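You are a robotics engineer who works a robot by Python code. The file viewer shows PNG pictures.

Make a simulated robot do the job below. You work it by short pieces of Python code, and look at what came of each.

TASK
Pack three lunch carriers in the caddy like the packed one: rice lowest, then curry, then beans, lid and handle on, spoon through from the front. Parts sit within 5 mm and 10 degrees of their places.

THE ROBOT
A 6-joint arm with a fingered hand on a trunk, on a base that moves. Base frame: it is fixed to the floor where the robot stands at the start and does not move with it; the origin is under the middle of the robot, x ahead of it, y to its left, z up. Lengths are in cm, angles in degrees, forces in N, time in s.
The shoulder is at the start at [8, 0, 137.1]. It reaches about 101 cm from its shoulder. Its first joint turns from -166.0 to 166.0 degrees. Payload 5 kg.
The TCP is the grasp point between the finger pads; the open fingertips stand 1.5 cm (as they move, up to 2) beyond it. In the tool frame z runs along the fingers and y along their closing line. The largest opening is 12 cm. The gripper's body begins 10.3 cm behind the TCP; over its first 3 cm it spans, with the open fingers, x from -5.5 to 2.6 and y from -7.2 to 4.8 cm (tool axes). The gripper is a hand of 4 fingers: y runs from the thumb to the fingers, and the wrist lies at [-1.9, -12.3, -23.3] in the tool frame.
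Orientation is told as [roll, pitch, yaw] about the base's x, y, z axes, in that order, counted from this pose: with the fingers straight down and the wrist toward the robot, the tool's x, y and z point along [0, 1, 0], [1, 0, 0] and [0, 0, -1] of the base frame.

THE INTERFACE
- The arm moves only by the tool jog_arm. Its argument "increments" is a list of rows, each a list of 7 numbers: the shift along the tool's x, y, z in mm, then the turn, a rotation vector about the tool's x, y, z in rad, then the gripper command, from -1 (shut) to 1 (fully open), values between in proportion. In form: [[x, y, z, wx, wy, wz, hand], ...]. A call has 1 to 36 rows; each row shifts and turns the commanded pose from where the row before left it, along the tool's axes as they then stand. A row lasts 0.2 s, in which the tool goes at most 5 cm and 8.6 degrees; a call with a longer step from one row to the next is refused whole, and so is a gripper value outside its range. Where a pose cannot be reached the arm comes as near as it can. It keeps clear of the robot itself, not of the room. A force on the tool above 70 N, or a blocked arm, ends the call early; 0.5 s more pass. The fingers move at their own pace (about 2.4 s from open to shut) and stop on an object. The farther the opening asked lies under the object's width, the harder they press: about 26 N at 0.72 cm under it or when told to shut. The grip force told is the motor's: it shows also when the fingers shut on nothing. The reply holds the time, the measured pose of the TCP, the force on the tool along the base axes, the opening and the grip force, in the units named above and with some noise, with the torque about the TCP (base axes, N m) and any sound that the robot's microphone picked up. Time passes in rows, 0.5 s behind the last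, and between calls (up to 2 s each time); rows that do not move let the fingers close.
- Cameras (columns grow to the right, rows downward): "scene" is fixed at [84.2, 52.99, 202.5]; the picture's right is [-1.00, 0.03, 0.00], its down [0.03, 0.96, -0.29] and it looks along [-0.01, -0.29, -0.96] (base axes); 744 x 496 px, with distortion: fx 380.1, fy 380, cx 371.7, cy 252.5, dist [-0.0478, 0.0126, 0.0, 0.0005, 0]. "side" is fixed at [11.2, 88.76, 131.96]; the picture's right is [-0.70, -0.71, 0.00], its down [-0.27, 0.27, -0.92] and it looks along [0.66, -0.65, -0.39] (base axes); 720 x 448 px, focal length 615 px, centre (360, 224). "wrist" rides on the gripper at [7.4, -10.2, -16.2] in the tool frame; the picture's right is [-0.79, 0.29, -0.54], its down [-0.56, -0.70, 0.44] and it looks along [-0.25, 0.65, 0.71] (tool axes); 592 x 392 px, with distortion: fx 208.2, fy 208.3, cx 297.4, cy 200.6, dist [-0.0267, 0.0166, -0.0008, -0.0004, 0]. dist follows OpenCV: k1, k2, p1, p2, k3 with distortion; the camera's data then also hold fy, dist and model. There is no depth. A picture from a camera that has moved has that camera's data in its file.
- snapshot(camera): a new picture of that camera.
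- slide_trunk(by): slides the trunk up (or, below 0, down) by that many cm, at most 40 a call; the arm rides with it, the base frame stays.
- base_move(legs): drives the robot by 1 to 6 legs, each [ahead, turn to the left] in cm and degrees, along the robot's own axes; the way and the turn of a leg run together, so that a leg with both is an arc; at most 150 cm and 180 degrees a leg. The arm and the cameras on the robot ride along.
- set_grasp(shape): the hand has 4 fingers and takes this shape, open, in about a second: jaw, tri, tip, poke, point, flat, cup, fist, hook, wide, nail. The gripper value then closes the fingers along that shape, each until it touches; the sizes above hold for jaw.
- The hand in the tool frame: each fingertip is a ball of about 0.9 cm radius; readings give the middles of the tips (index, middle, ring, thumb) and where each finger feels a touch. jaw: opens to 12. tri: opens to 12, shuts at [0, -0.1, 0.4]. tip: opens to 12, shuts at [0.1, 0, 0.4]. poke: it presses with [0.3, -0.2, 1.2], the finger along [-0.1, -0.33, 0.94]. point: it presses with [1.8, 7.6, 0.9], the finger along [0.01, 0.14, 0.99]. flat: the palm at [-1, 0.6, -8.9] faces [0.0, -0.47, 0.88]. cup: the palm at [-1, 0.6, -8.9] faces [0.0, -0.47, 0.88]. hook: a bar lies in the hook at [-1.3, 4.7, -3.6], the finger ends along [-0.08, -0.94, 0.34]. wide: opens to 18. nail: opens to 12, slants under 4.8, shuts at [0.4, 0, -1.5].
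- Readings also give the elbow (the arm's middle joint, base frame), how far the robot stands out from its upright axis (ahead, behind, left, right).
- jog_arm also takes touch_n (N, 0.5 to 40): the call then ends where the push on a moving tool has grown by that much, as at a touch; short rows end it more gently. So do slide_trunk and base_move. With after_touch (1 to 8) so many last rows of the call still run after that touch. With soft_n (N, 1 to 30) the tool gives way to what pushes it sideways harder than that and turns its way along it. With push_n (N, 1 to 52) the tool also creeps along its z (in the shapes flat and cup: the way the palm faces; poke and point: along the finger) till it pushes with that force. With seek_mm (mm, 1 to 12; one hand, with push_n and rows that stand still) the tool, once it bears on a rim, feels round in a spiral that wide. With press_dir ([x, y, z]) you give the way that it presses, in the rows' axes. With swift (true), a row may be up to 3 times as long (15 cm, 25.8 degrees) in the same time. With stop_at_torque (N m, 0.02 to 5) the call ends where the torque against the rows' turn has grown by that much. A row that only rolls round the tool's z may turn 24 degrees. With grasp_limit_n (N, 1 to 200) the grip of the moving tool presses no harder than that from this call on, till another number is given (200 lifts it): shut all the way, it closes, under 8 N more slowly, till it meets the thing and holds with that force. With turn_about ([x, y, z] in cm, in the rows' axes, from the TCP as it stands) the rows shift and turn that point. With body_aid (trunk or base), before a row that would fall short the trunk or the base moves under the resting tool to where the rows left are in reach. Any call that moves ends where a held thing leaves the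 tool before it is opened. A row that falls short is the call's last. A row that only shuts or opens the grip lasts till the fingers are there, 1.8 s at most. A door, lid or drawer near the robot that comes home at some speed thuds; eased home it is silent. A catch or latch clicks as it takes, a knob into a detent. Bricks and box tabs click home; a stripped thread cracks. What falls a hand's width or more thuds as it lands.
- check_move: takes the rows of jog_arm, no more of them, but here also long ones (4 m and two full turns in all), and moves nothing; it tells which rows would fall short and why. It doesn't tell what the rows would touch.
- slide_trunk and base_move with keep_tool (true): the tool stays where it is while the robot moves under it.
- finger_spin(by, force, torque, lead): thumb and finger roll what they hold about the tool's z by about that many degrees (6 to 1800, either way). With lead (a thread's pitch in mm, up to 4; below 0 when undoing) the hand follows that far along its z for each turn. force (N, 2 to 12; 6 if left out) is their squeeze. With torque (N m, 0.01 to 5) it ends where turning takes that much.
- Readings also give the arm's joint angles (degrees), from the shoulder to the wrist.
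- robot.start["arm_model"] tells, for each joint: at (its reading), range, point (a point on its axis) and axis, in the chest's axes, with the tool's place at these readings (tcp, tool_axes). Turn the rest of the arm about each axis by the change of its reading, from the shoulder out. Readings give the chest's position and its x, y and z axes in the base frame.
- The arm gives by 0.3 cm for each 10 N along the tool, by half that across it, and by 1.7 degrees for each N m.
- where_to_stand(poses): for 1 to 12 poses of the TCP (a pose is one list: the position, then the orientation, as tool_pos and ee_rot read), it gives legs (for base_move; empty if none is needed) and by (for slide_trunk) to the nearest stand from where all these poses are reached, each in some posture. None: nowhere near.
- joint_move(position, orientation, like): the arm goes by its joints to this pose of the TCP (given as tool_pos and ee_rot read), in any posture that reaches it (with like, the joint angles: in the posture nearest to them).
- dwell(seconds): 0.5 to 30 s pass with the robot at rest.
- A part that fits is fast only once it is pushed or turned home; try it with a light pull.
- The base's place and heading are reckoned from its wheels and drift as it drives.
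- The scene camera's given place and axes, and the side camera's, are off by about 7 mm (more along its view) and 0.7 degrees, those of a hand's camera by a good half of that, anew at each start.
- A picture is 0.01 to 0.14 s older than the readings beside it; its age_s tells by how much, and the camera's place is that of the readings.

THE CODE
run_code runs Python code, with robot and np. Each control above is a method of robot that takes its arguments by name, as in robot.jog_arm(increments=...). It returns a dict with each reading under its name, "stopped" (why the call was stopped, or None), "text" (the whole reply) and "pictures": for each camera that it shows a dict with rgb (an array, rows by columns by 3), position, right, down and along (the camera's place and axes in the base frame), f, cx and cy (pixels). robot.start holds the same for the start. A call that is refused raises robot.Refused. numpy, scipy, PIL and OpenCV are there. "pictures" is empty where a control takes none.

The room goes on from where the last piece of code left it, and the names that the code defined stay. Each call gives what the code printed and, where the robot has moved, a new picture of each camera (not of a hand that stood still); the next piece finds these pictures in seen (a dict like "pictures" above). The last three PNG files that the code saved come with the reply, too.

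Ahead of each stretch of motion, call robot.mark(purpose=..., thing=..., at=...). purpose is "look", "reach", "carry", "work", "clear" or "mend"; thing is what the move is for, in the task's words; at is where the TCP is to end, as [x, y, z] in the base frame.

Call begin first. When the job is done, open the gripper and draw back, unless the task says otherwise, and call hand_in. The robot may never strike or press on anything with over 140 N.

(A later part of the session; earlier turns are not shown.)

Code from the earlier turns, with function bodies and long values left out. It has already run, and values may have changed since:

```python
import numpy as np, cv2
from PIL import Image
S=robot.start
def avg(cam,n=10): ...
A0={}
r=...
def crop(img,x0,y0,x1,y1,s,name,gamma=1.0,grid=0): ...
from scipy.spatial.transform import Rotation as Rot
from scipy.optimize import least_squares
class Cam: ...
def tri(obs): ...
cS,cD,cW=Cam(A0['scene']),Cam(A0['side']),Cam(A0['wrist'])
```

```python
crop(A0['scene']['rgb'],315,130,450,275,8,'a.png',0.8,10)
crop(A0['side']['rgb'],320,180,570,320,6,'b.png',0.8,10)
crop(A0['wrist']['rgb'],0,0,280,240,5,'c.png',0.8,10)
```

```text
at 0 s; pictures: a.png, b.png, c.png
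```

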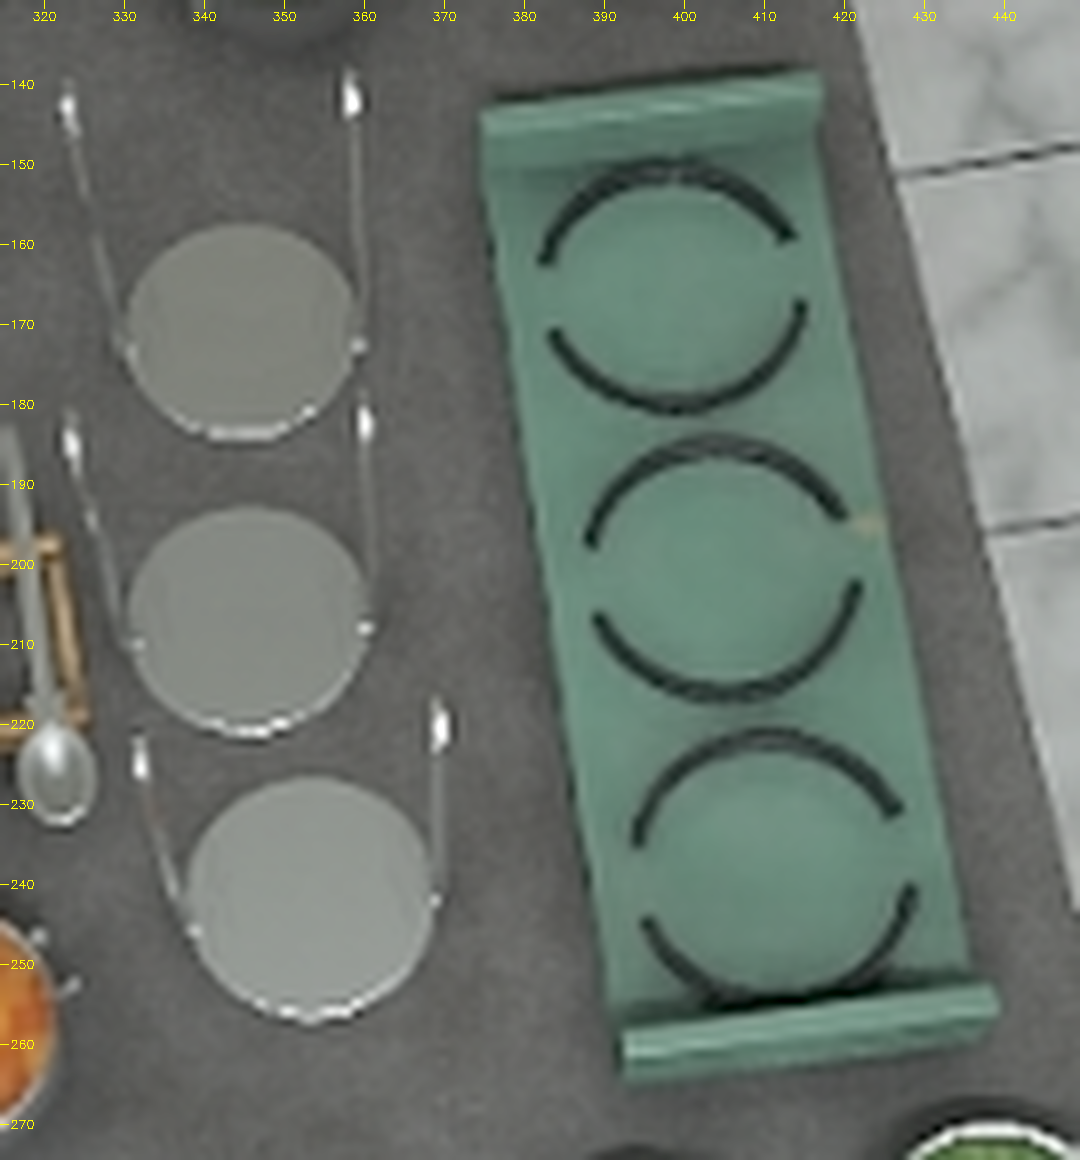

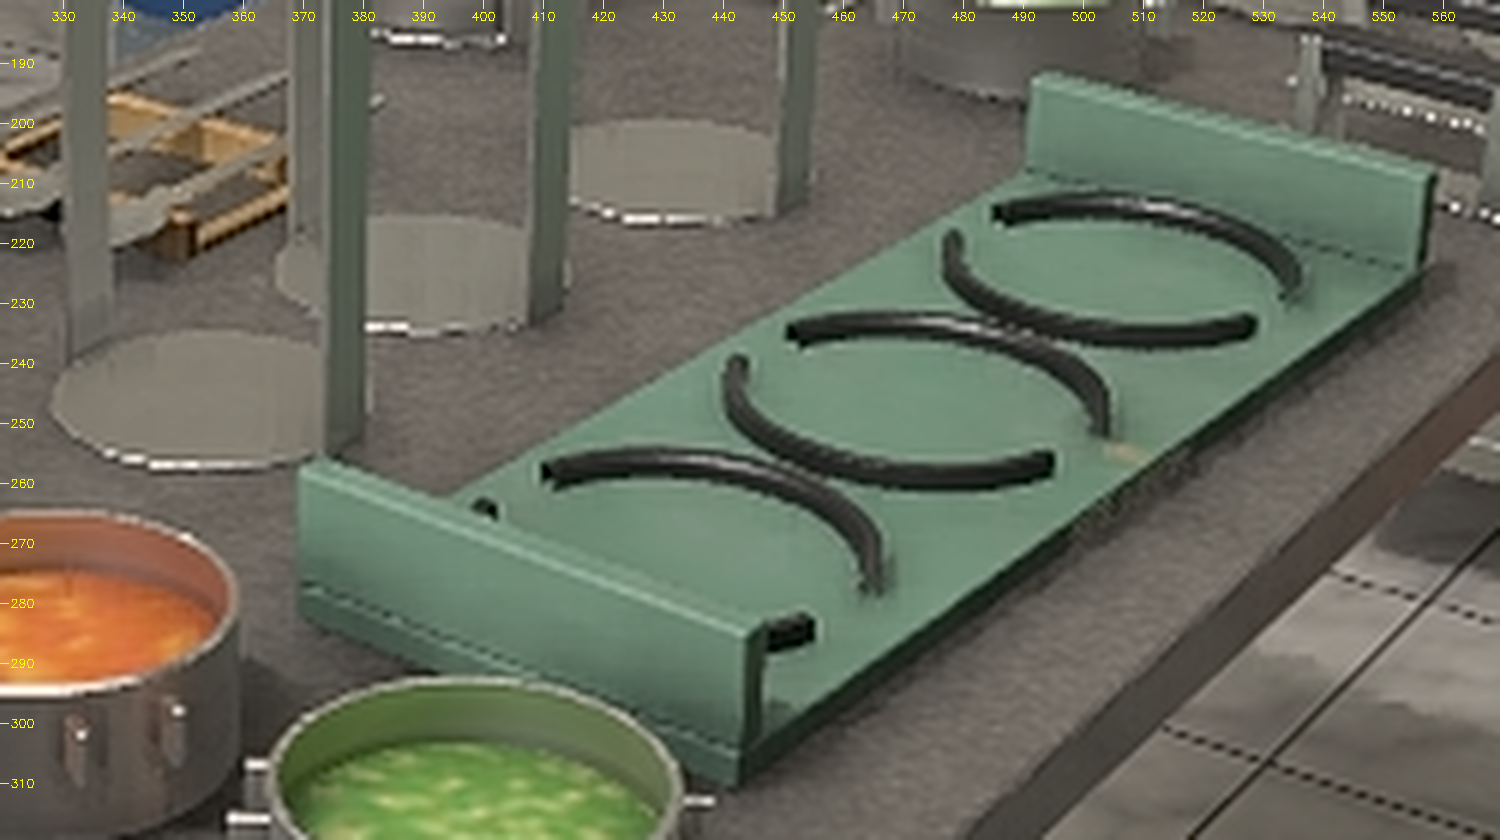

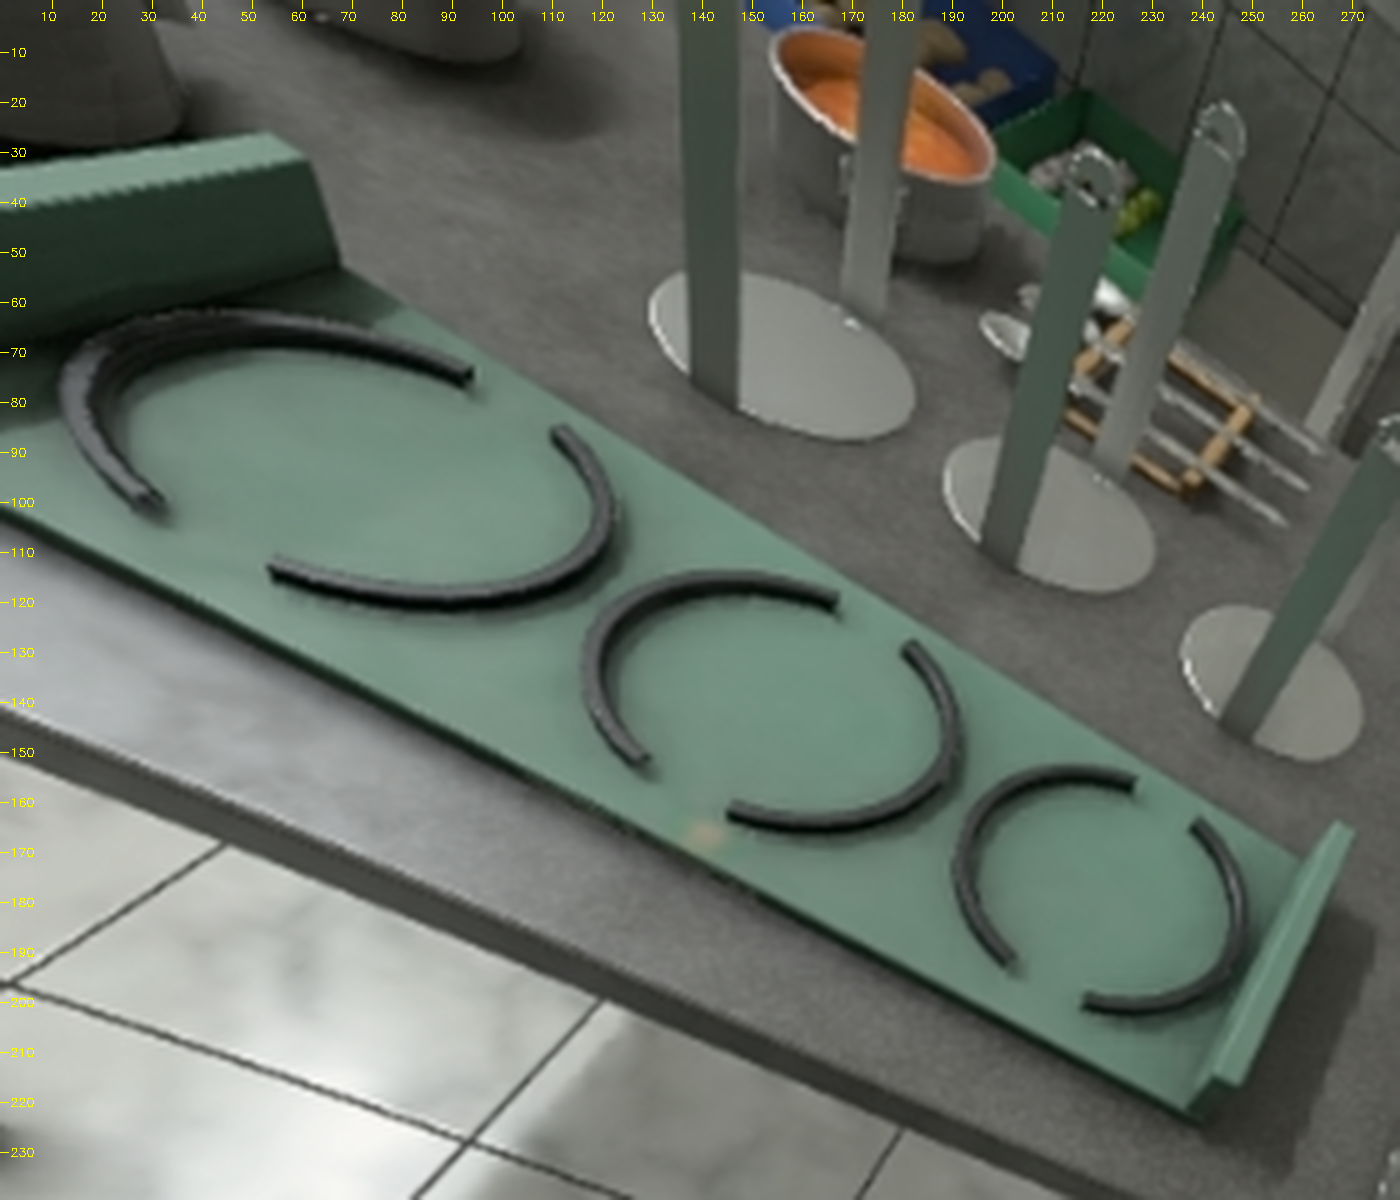

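```python
OBS={
'r1a+':dict(S=(382.6,162.3),D=(485.7,214.8),W=(239.1,163.9)),
'r1a-':dict(S=(413.3,159.1),D=(535,227.8),W=(216.7,199.7)),
'r1b+':dict(S=(383.6,171.0),D=(478.3,219),W=(226.3,156.1)),
'r1b-':dict(S=(414.6,167.3),D=(528.2,233.5),W=(201.9,192.3)),
'r2a+':dict(S=(388.4,197.4),D=(451.2,234.8),W=(181.5,128.9)),
'r2a-':dict(S=(419.8,194.1),D=(503.2,250.8),W=(145.5,161.5)),
'r2b+':dict(S=(389.3,206.6),D=(442.3,239.8),W=(166.7,119.5)),
'r2b-':dict(S=(421.6,202.6),D=(494.3,256.5),W=(128.1,151.9)),
'r3a+':dict(S=(394.1,234.9),D=(410.3,258),W=(111.5,85.9)),
'r3a-':dict(S=(426.6,231.0),D=(465,276.5),W=(53.9,112.9)),
'r3b+':dict(S=(395.4,244.5),D=(400.3,264.2),W=(93.5,74.5)),
'r3b-':dict(S=(428.5,240.5),D=(454.5,284),W=(29.9,99.9)),
'w1+':dict(S=(374.8,143),D=(493.7,191.5),W=(270.1,165.5)),
'w1-':dict(S=(417.3,138.5),D=(559,208.2),W=(247.5,216.5)),
'w2+':dict(S=(392.4,262.3),D=(369.3,257.5),W=(53.3,26)),
'w2-':dict(S=(439.5,255.8),D=(443.7,285.3)),
'dot':dict(S=(422.8,194.8),D=(506.8,254.7),W=(140.5,166.3)),
'f1+':dict(S=(323,140.1),D=(417.5,118.7),W=(294.5,67.5)),
'f1-':dict(S=(358.3,138.5),D=(456.5,128.3),W=(279,83)),
'f2+':dict(S=(323.4,181),D=(371.8,131.3),W=(244,20)),
'f2-':dict(S=(360,178.5),D=(413.5,140.5),W=(217.5,28.5)),
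'f3+':dict(S=(331.9,221.8),D=(333.5,146)),
'f3-':dict(S=(369.1,217),D=(378,155.7)),
't--':dict(S=(405,67.3),D=(623.5,189)),
't++':dict(S=(298.7,386),D=(87,298)),
'k1':dict(S=(326.5,89.3),D=(493.7,162)),
'k2':dict(S=(357.3,84),D=(537,171)),
'k3':dict(S=(389.8,79.3),D=(586.5,180)),
'd1':dict(S=(344.6,170.6),D=(433,207.5),W=(254,136)),
'd2':dict(S=(345.6,206.7),D=(390,224.3),W=(209.3,102)),
'd3':dict(S=(353.5,241.3),D=(354.5,245.7),W=(156,70)),
}
cams0=dict(S=cS,D=cD,W=cW)
names=list(OBS)
X0=np.array([tri([(cams0[c],np.array(uv)) for c,uv in OBS[n].items()])[0] for n in names])
def res(p):
    cs={c:cams0[c].adj(p[6*i:6*i+6]) for i,c in enumerate('SDW')}
    X=p[18:].reshape(-1,3); r=[]
    for n,x in zip(names,X):
        for c,uv in OBS[n].items(): r+=list((cs[c].proj(x)-uv)/0.5)
    for i,(sp,sr) in enumerate([(0.6,0.008),(0.6,0.008),(0.3,0.005)]):
        r+=list(p[6*i:6*i+3]/sp)+list(p[6*i+3:6*i+6]/sr)
    z=X[:12,2]; r+=list((z-z.mean())/0.05)
    z=X[[names.index(n) for n in ['t--','t++']],2]; r+=list((z-z.mean())/0.1)
    z=X[[names.index(n) for n in ['f1+','f1-','f2+','f2-','f3+','f3-']],2]; r+=list((z-z.mean())/0.1)
    return np.array(r)
o=least_squares(res,np.r_[np.zeros(18),X0.ravel()],loss='soft_l1')
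p=o.x; print(o.cost)
for i in range(3): print(p[6*i:6*i+3],np.degrees(p[6*i+3:6*i+6]))
CS={c:cams0[c].adj(p[6*i:6*i+6]) for i,c in enumerate('SDW')}
PT=dict(zip(names,p[18:].reshape(-1,3)))
for n in names: print(n,PT[n],[ (c,np.round(CS[c].proj(PT[n])-uv,1).tolist()) for c,uv in OBS[n].items()])
crop(A0['scene']['rgb'],420,0,600,170,6,'a.png',0.8,10)
crop(A0['side']['rgb'],570,0,720,160,7,'b.png',0.8,10)
```

```text
32.283063133813485
[-0.34  0.77 -2.24] [-0.16  0.15 -0.4 ]
[-0.2   0.16  0.03] [ 0.14  0.45 -0.21]
[ 0.13 -0.18  0.16] [ 0.12 -0.16 -0.03]
r1a+ [ 77.24 -15.08  82.92] [('S', [-0.5, 0.2]), ('D', [0.3, -0.1]), ('W', [-0.1, -0.1])]
r1a- [ 66.17 -16.03  82.92] [('S', [0.2, -0.1]), ('D', [0.1, 0.5]), ('W', [0.2, -0.3])]
r1b+ [ 76.94 -11.85  82.92] [('S', [-0.1, -0.4]), ('D', [0.0, 0.2]), ('W', [-0.1, -0.1])]
r1b- [ 65.85 -12.94  82.89] [('S', [0.5, -0.4]), ('D', [0.1, -0.2]), ('W', [-0.0, -0.6])]
r2a+ [75.98 -1.51 82.92] [('S', [-0.7, 0.3]), ('D', [0.3, -0.0]), ('W', [-0.1, -0.0])]
r2a- [64.86 -2.41 82.93] [('S', [0.5, 0.0]), ('D', [-0.3, 0.0]), ('W', [0.1, 0.2])]
r2b+ [75.75  1.69 82.92] [('S', [-0.4, -0.3]), ('D', [0.0, 0.1]), ('W', [-0.2, 0.0])]
r2b- [64.69  0.62 82.9 ] [('S', [-0.1, -0.3]), ('D', [0.1, -0.2]), ('W', [-0.1, -0.1])]
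r3a+ [74.82 12.08 82.93] [('S', [-0.7, 0.4]), ('D', [0.3, 0.2]), ('W', [0.0, 0.0])]
r3a- [63.65 11.09 82.98] [('S', [0.6, 0.3]), ('D', [-0.4, 0.5]), ('W', [0.2, 0.4])]
r3b+ [74.58 15.14 82.91] [('S', [-0.7, -0.3]), ('D', [-0.0, -0.1]), ('W', [-0.3, 0.1])]
r3b- [63.53 14.09 82.9 ] [('S', [-0.2, -0.6]), ('D', [-0.1, -0.4]), ('W', [-0.2, 0.1])]
w1+ [ 79.63 -21.04  86.  ] [('S', [-0.1, -0.0]), ('D', [-0.0, -0.1]), ('W', [-0.1, 0.1])]
w1- [ 64.86 -22.55  85.82] [('S', [-0.5, -0.3]), ('D', [0.1, 0.0]), ('W', [-0.2, -0.0])]
w2+ [75.9 21.7 86. ] [('S', [-0.1, -1.2]), ('D', [-0.2, 0.1]), ('W', [-0.1, 0.1])]
w2- [60.97 20.54 86.07] [('S', [0.0, -0.0]), ('D', [-0.0, 0.0])]
dot [63.87 -2.31 82.48] [('S', [0.3, 0.1]), ('D', [0.1, 0.2]), ('W', [0.2, -0.3])]
f1+ [ 95.49 -13.1  100.52] [('S', [1.1, 0.1]), ('D', [-0.4, 0.6]), ('W', [1.4, -0.0])]
f1- [ 84.91 -13.1  100.46] [('S', [0.6, 0.6]), ('D', [-0.1, 0.0]), ('W', [0.8, -0.1])]
f2+ [ 95.69   0.81 100.47] [('S', [-0.0, 0.4]), ('D', [0.1, -0.6]), ('W', [-0.1, 0.2])]
f2- [ 84.89   0.55 100.54] [('S', [0.3, 0.7]), ('D', [-0.2, -0.2]), ('W', [0.1, 0.4])]
f3+ [ 93.26  13.61 100.39] [('S', [0.1, 0.1]), ('D', [0.0, -0.5])]
f3- [ 82.77  12.59 100.47] [('S', [-0.1, 0.1]), ('D', [0.1, -0.0])]
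t-- [ 66.2  -58.46  80.61] [('S', [-0.2, 0.2]), ('D', [0.2, -0.1])]
t++ [105.62  57.96  80.63] [('S', [-0.1, 0.2]), ('D', [0.1, 0.0])]
k1 [ 96.61 -46.89  83.24] [('S', [0.0, -0.0]), ('D', [-0.0, 0.0])]
k2 [ 85.01 -49.1   82.96] [('S', [0.0, -0.0]), ('D', [-0.0, 0.0])]
k3 [ 72.54 -50.75  83.19] [('S', [0.3, -0.2]), ('D', [-0.2, 0.1])]
d1 [ 90.24 -13.43  81.31] [('S', [0.7, -0.4]), ('D', [-0.5, 0.1]), ('W', [0.1, 0.0])]
d2 [90.37  0.52 81.33] [('S', [0.0, -0.1]), ('D', [0.0, 0.1]), ('W', [0.1, -0.1])]
d3 [88.02 13.2  81.33] [('S', [-0.0, 0.3]), ('D', [0.2, 0.1]), ('W', [0.2, -0.2])]
at 0 s; pictures: a.png, b.png
```

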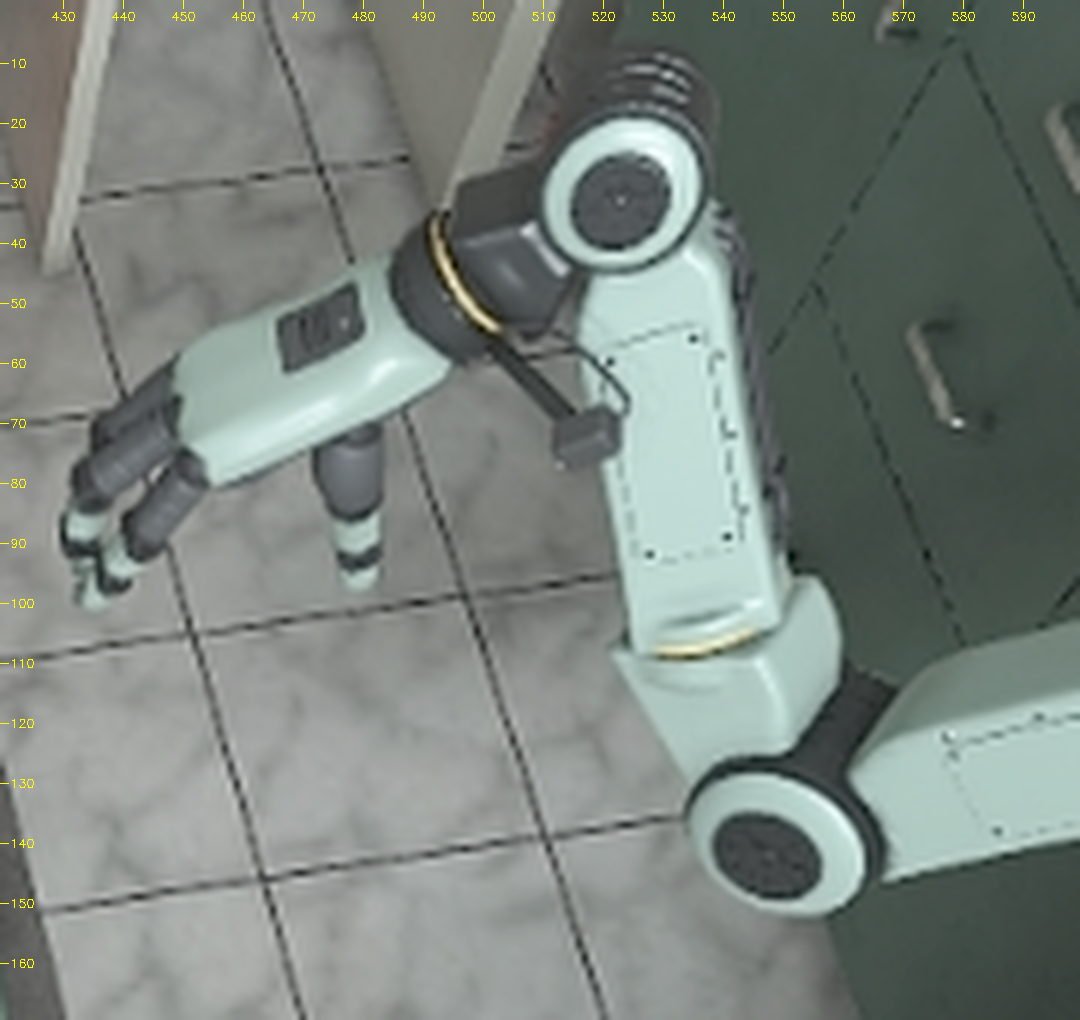

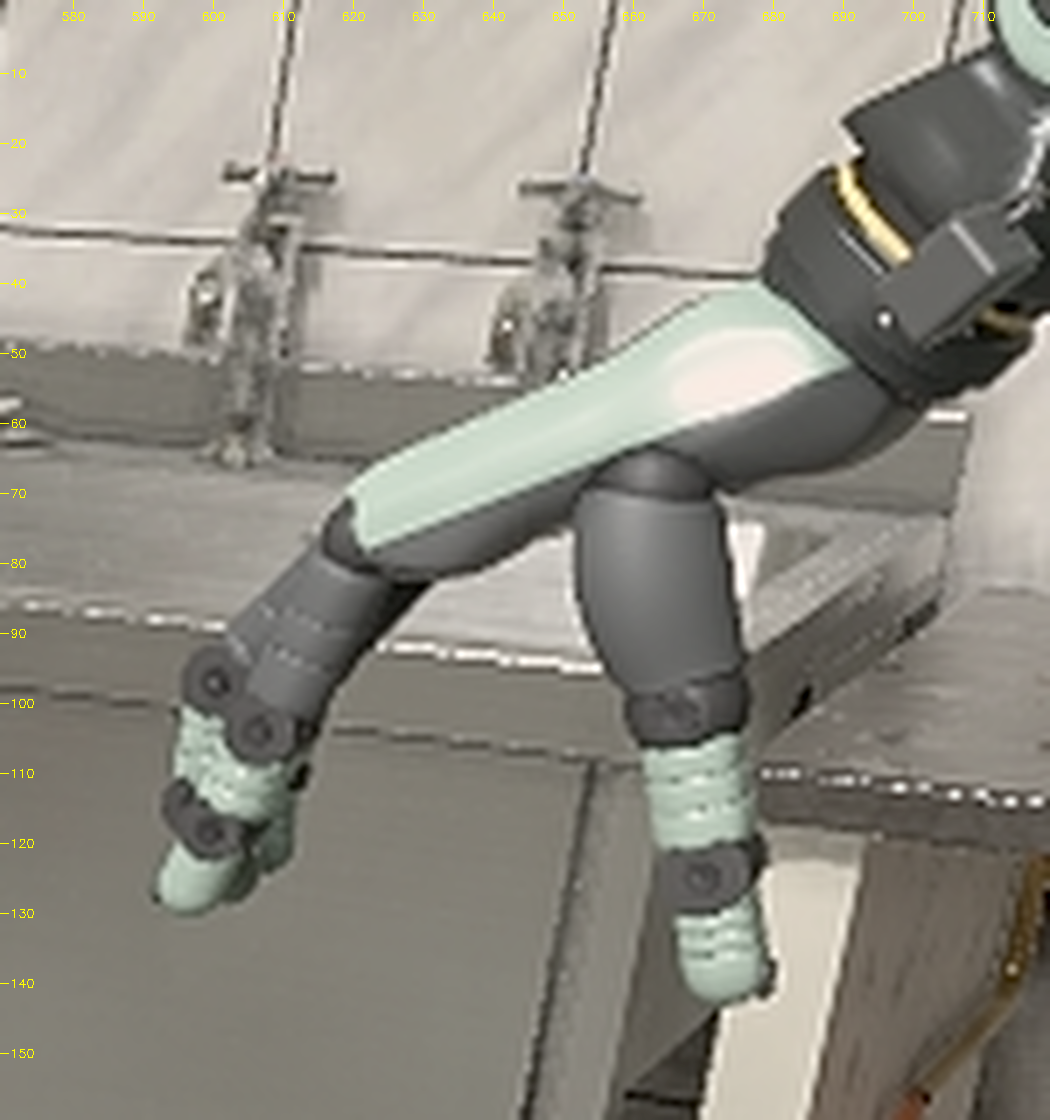

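```python
from scipy.ndimage import map_coordinates, gaussian_filter
def circ(c,r,n=72,a0=0,a1=360):
    a=np.radians(np.linspace(a0,a1,n,endpoint=False)); return np.stack([c[0]+r*np.cos(a),c[1]+r*np.sin(a),np.full(n,c[2])],-1)
def overlay(cam,polys,box,s,name,gamma=0.8,grid=10,img=None,dots=False):
    x0,y0,x1,y1=box
    c=crop(cam.img if img is None else img,x0,y0,x1,y1,s,None,gamma,grid)
    cols=[(255,0,0),(0,255,255),(255,0,255),(0,255,0),(255,255,0),(0,128,255)]
    for i,P in enumerate(polys):
        P=np.atleast_2d(np.asarray(P,float))
        if (((P-cam.C)@cam.R[2])<1).any(): continue
        uv=(cam.proj(P)-[x0,y0]+.5)*s-.5
        col=cols[i%len(cols)]
        if len(P)==1 or dots:
            for q in uv: cv2.circle(c,tuple(int(round(v)) for v in q),2 if len(P)==1 else 1,col,-1)
        else: cv2.polylines(c,[np.round(uv*16).astype(np.int32)],False,col,1,cv2.LINE_AA,4)
    if name: Image.fromarray(c).save(name)
    return c
tins0={'R1':((345,303),(253.7,246)),'R2':((407,342.3),(256.7,311.7)),'R3':((312.8,358.8),(139.5,257.3)),
'C1':((306.2,258),(280.3,211.7)),'C2':((396.8,293.3),(327.5,279.7)),'C3':((451,334.6),(332,354.5)),
'B1':((439.3,286.4),(398.8,310)),'B2':((349,117.4),(490.6,173.7)),'B3':((286.8,90.7),(448,145.2))}
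TIN={}
for n,(a,b) in tins0.items():
    X,e=tri([(CS['S'],np.array(a)),(CS['D'],np.array(b))]); TIN[n]=X; print(n,X,e)
pol=[circ(X,4.75) for X in TIN.values()]+[circ([X[0],X[1],81],4.75) for X in TIN.values()]
overlay(CS['S'],pol,(280,230,480,385),7,'a.png',dots=True)
overlay(CS['D'],pol,(90,190,450,420),4,'b.png',dots=True)
```

```text
R1 [90.83 34.55 87.38] [array([-0. ,  0.1]), array([ 0., -0.])]
R2 [73.12 46.85 87.31] [array([-0.2,  0.4]), array([ 0.2, -0. ])]
R3 [100.42  50.39  87.34] [array([-0.1,  0.1]), array([ 0.1, -0. ])]
C1 [102.76  19.59  86.01] [array([ 0.1, -0.2]), array([-0.2,  0. ])]
C2 [75.08 31.92 85.94] [array([-0.,  0.]), array([ 0., -0.])]
C3 [59.77 45.01 85.98] [array([-0.1,  0.2]), array([ 0.1, -0. ])]
B1 [61.72 30.09 85.37] [array([ 0.2, -0.3]), array([-0.2,  0. ])]
B2 [ 88.23 -32.59  85.28] [array([ 0.3, -0.4]), array([-0.3,  0.1])]
B3 [110.94 -45.44  85.17] [array([ 0.4, -0.5]), array([-0.4,  0.2])]
at 0 s; pictures: a.png, b.png
```

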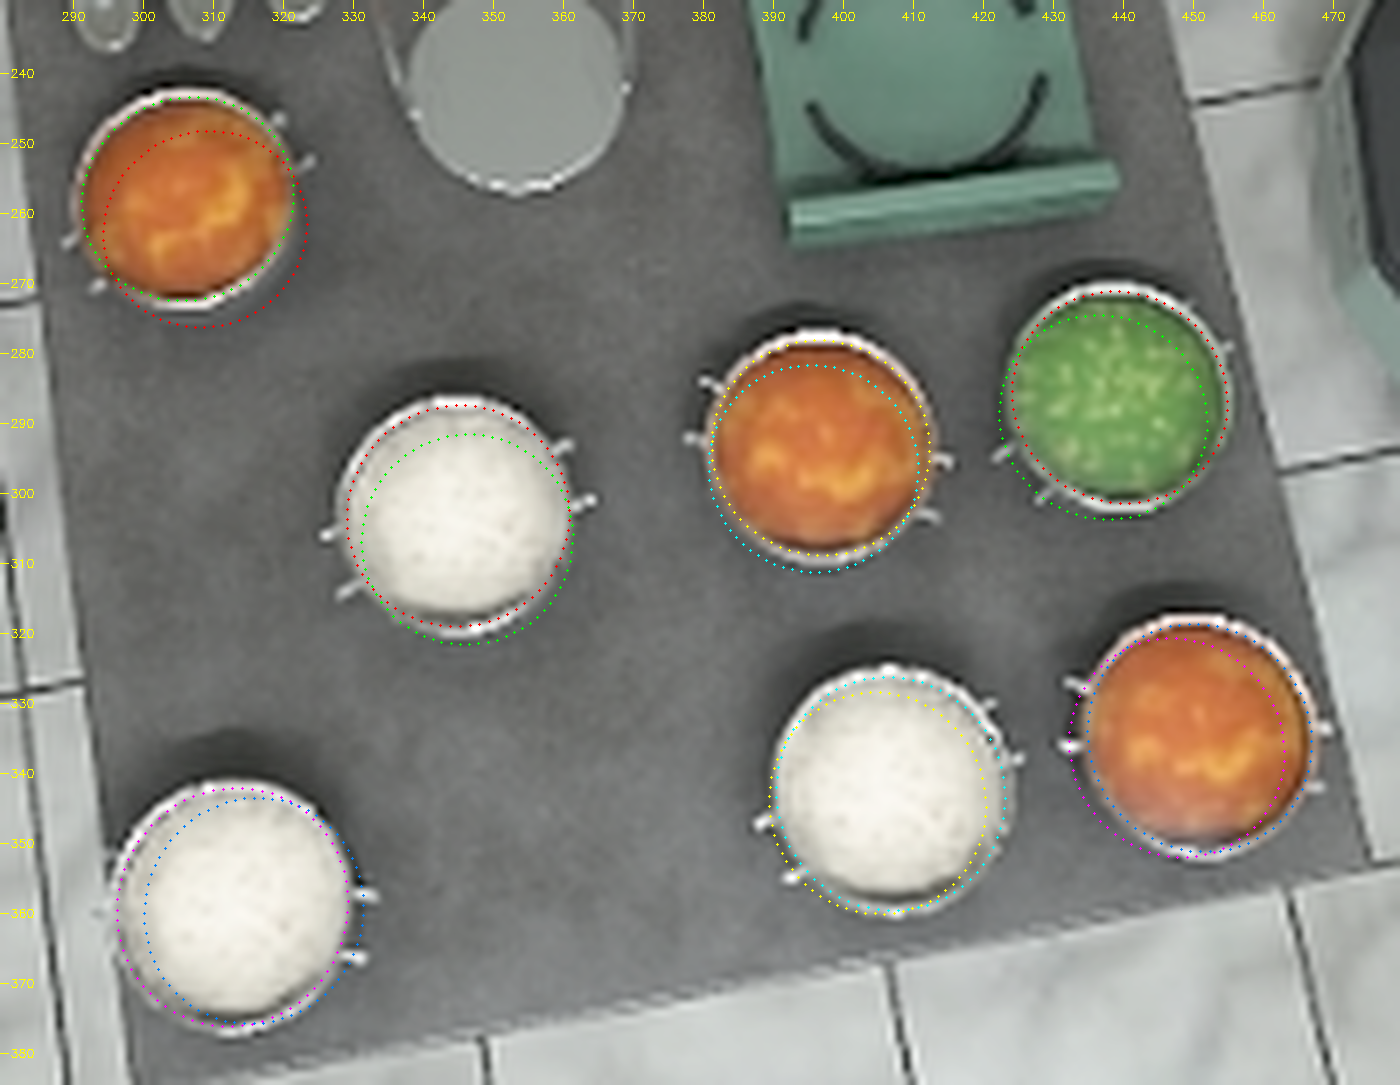

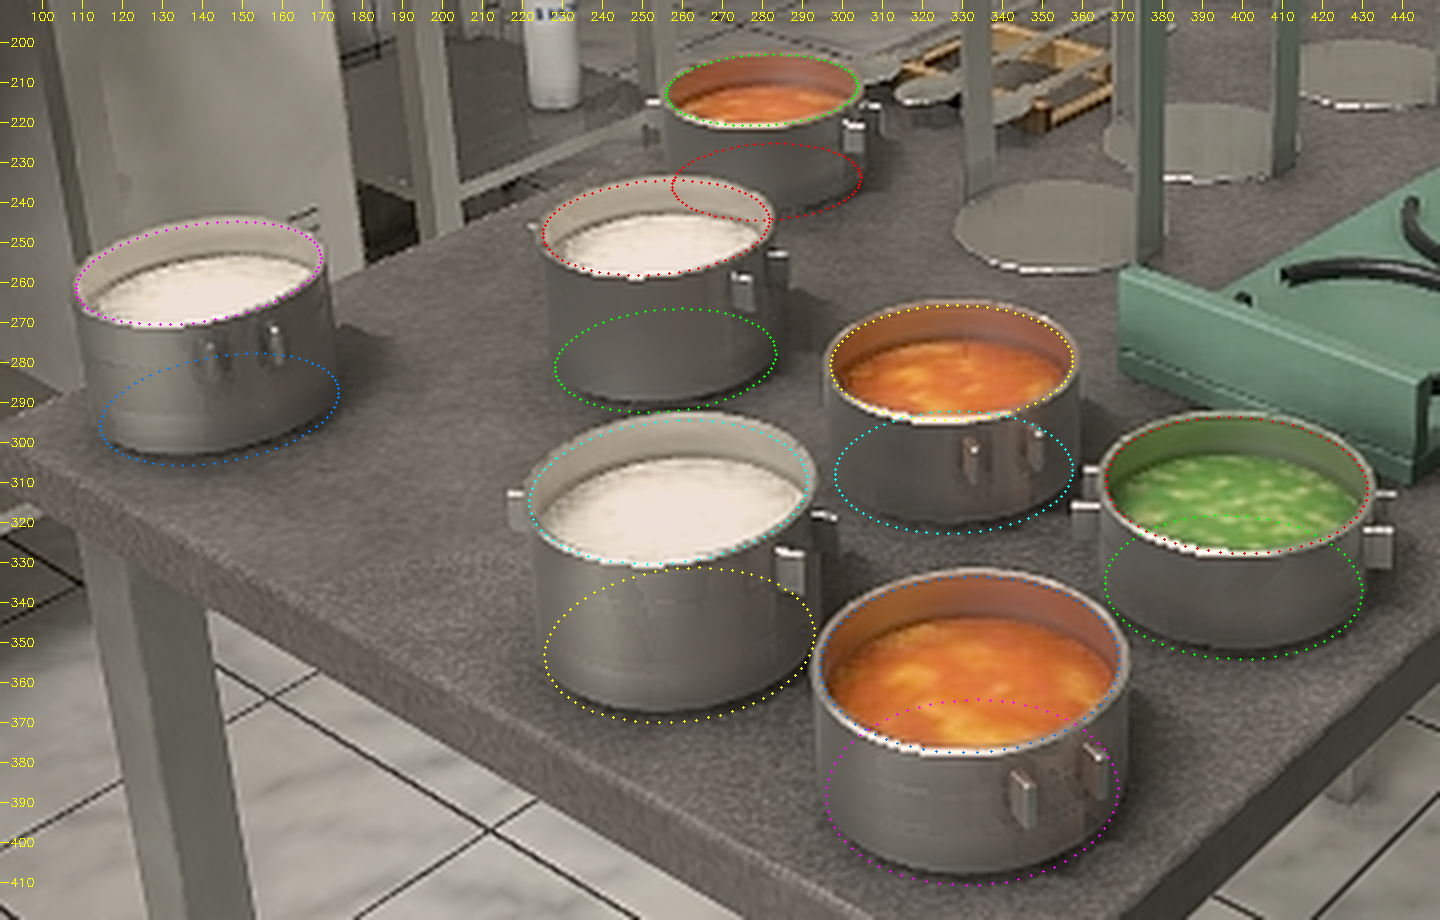

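```python
AM=S['arm_model']
idx=[0,1,3,4,5,6]
AX=np.array(AM['axis'])[idx]; AX/=np.linalg.norm(AX,axis=1,keepdims=True)
AP=np.array(AM['point'])[idx]; Q0=np.array(AM['at'])[idx]; RNG=np.array(AM['range'])[idx]
TCP0=np.array(AM['tcp']); RT0=np.array(AM['tool_axes']).T
RB=np.array([[0,1,0],[1,0,0],[0,0,-1.]]).T
def rpy2R(rpy): return Rot.from_euler('xyz',rpy,degrees=True).as_matrix()@RB
def R2rpy(R): return Rot.from_matrix(R@RB.T).as_euler('xyz',degrees=True)
def fk(q,full=False):
    R=np.eye(3); t=np.zeros(3); pts=[];axs=[]
    for a,p,d in zip(AX,AP,np.radians(np.asarray(q)-Q0)):
        pts.append(R@p+t); axs.append(R@a)
        Ri=Rot.from_rotvec(a*d).as_matrix(); ti=p-Ri@p
        t=R@ti+t; R=R@Ri
    if full: return R@TCP0+t,R@RT0,np.array(pts),np.array(axs)
    return R@TCP0+t,R@RT0
WR=RT0.T@(AP[4]-TCP0); HAX=RT0.T@AX[5]; print('wrist in tool',WR,HAX)
L1=np.linalg.norm(AP[2]-AP[1]); L2=np.linalg.norm(AP[4]-AP[2]); print(L1,L2)
def ik(p,R,q0):
    q=np.array(q0,float)
    for it in range(60):
        x,Rx,pts,axs=fk(q,True)
        e=np.r_[p-x,Rot.from_matrix(R@Rx.T).as_rotvec()*20]
        if np.linalg.norm(e)<1e-3: break
        J=np.array([np.r_[np.cross(a,x-pp),a*20] for a,pp in zip(axs,pts)]).T
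        dq=np.degrees(np.linalg.solve(J.T@J+0.3*np.eye(6),J.T@e)); m=np.abs(dq).max()
        q+=dq*min(1,15/m)
    return q,np.linalg.norm(e),pts
def ikw(p,rpy,base=(0,0,0),h=137.1,q0=None):
    Rb=Rot.from_euler('z',base[2],degrees=True).as_matrix()
    pc=Rb.T@(np.array(p,float)-[base[0],base[1],h]); R=Rb.T@(rpy2R(rpy) if np.size(rpy)==3 else rpy)
    w=pc+R@WR-AP[1]
    if q0 is None: q0=[-np.degrees(np.arctan2(w[1],w[0])),30,80,0,-80,0]; yaw=R2rpy(R)[2]; q0[3]=-0.4*yaw; q0[5]=0.8*yaw
    q,e,pts=ik(pc,R,q0)
    ok=e<0.05 and (q>=RNG[:,0]).all() and (q<=RNG[:,1]).all()
    return q,ok,np.linalg.norm(w),pts[2][2]+h
print(ikw(S['tool_pos'],S['ee_rot'],q0=Q0))
for yaw in [0,45,95,-85]: print(yaw,ikw([70,0,90],[0,0,yaw],(30,0,0),150))
LUG={'R1':[(360.3,293),(364,301),(326,306),(328.5,314.3)],'R2':[(421,330),(425,338),(388.3,347),(392.5,355)],
'R3':[(332.5,357.5),(331,366.5),(295,351),(293.5,360)],'C1':[(319.6,246.4),(323.7,252.5),(289.3,264.2),(293.3,270.5)],
'C2':[(414.7,295.2),(412.8,303.2),(380.2,284),(378.3,292.2)],'C3':[(469,333.5),(467.6,342),(432.5,327),(432,336)],
'B1':[(450,273),(455,279.2),(422.5,294.5),(428.4,300.8)],'B2':[(335,125),(339.5,129.5)],'B3':[(282.5,103),(289.3,103.5)]}
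for n,l in LUG.items():
    X=CS['S'].onz(np.array(l,float),TIN[n][2]-1.2); d=X-TIN[n]
    print(n,np.degrees(np.arctan2(d[:,1],d[:,0])),np.hypot(d[:,0],d[:,1]), np.linalg.norm(X[0]-X[1]))
for n,uv in dict(h1a=(382.5,123.8),h1b=(412,122.6),h2a=(374.2,106.7),h2b=(403.3,104.3),h3b=(322.6,122.6)).items(): print(n,CS['S'].onz(np.array(uv),81.3))
crop(A0['scene']['rgb'],275,175,340,245,16,'a.png',0.8,5)
crop(A0['side']['rgb'],300,175,390,230,15,'b.png',0.8,5)
crop(A0['wrist']['rgb'],190,45,275,115,14,'c.png',0.8,5)
```

```text
wrist in tool [ -1.94 -12.29 -23.3 ] [0.  0.6 0.8]
40.8985097528015 34.21104792314904
(array([  39.7 ,   25.51,  119.73,   24.77, -113.11,  -23.38]), np.True_, np.float64(44.57859911679336), np.float64(102.02918868480424))
0 (array([  5.64, -25.98, 125.13,   3.84, -62.33,  -6.29]), np.True_, np.float64(41.7178880961683), np.float64(111.71501516810595))
45 (array([ 22.2 , -15.8 , 118.19,  33.77, -86.77, -64.39]), np.True_, np.float64(45.3754722745633), np.float64(109.77964246225632))
95 (array([  19.04,   -1.11,  104.44,   37.34, -115.01,  258.68]), np.False_, np.float64(52.15304589865276), np.float64(109.22726972419957))
-85 (array([ -22.59,   -8.99,  112.38,  -37.97, -111.21,   95.88]), np.True_, np.float64(48.31777122904016), np.float64(109.19065741975955))
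R1 [-146.22 -173.85    4.67   30.63] [5.59 5.72 5.83 5.89] 2.704913893500363
R2 [-141.85 -167.69    9.85   37.37] [5.82 5.71 5.45 5.36] 2.5797078644922093
R3 [-177.54  156.03  -24.65    0.7 ] [5.58 5.59 5.91 5.77] 2.552294488305313
C1 [-135.09 -160.3    15.54   40.63] [5.66 5.64 5.77 5.6 ] 2.467014622206158
C2 [174.15 147.89 -34.55  -8.19] [5.6  5.68 5.92 5.64] 2.5652763473242346
C3 [-177.7   156.04  -27.33    0.32] [5.74 5.52 5.71 5.44] 2.566816849171158
B1 [-132.3  -156.94   22.44   49.42] [5.84 5.77 5.71 5.55] 2.476333816266379
B2 [23.53 49.28] [5.73 5.61] 2.5280200924466154
B3 [68.62 98.  ] [4.99 5.04] 2.542509849636
h1a [ 76.25 -32.16  81.3 ]
h1b [ 65.36 -32.3   81.3 ]
h2a [ 78.99 -39.83  81.3 ]
h2b [ 68.03 -40.53  81.3 ]
h3b [ 98.28 -33.56  81.3 ]
at 0 s; pictures: a.png, b.png, c.png
```

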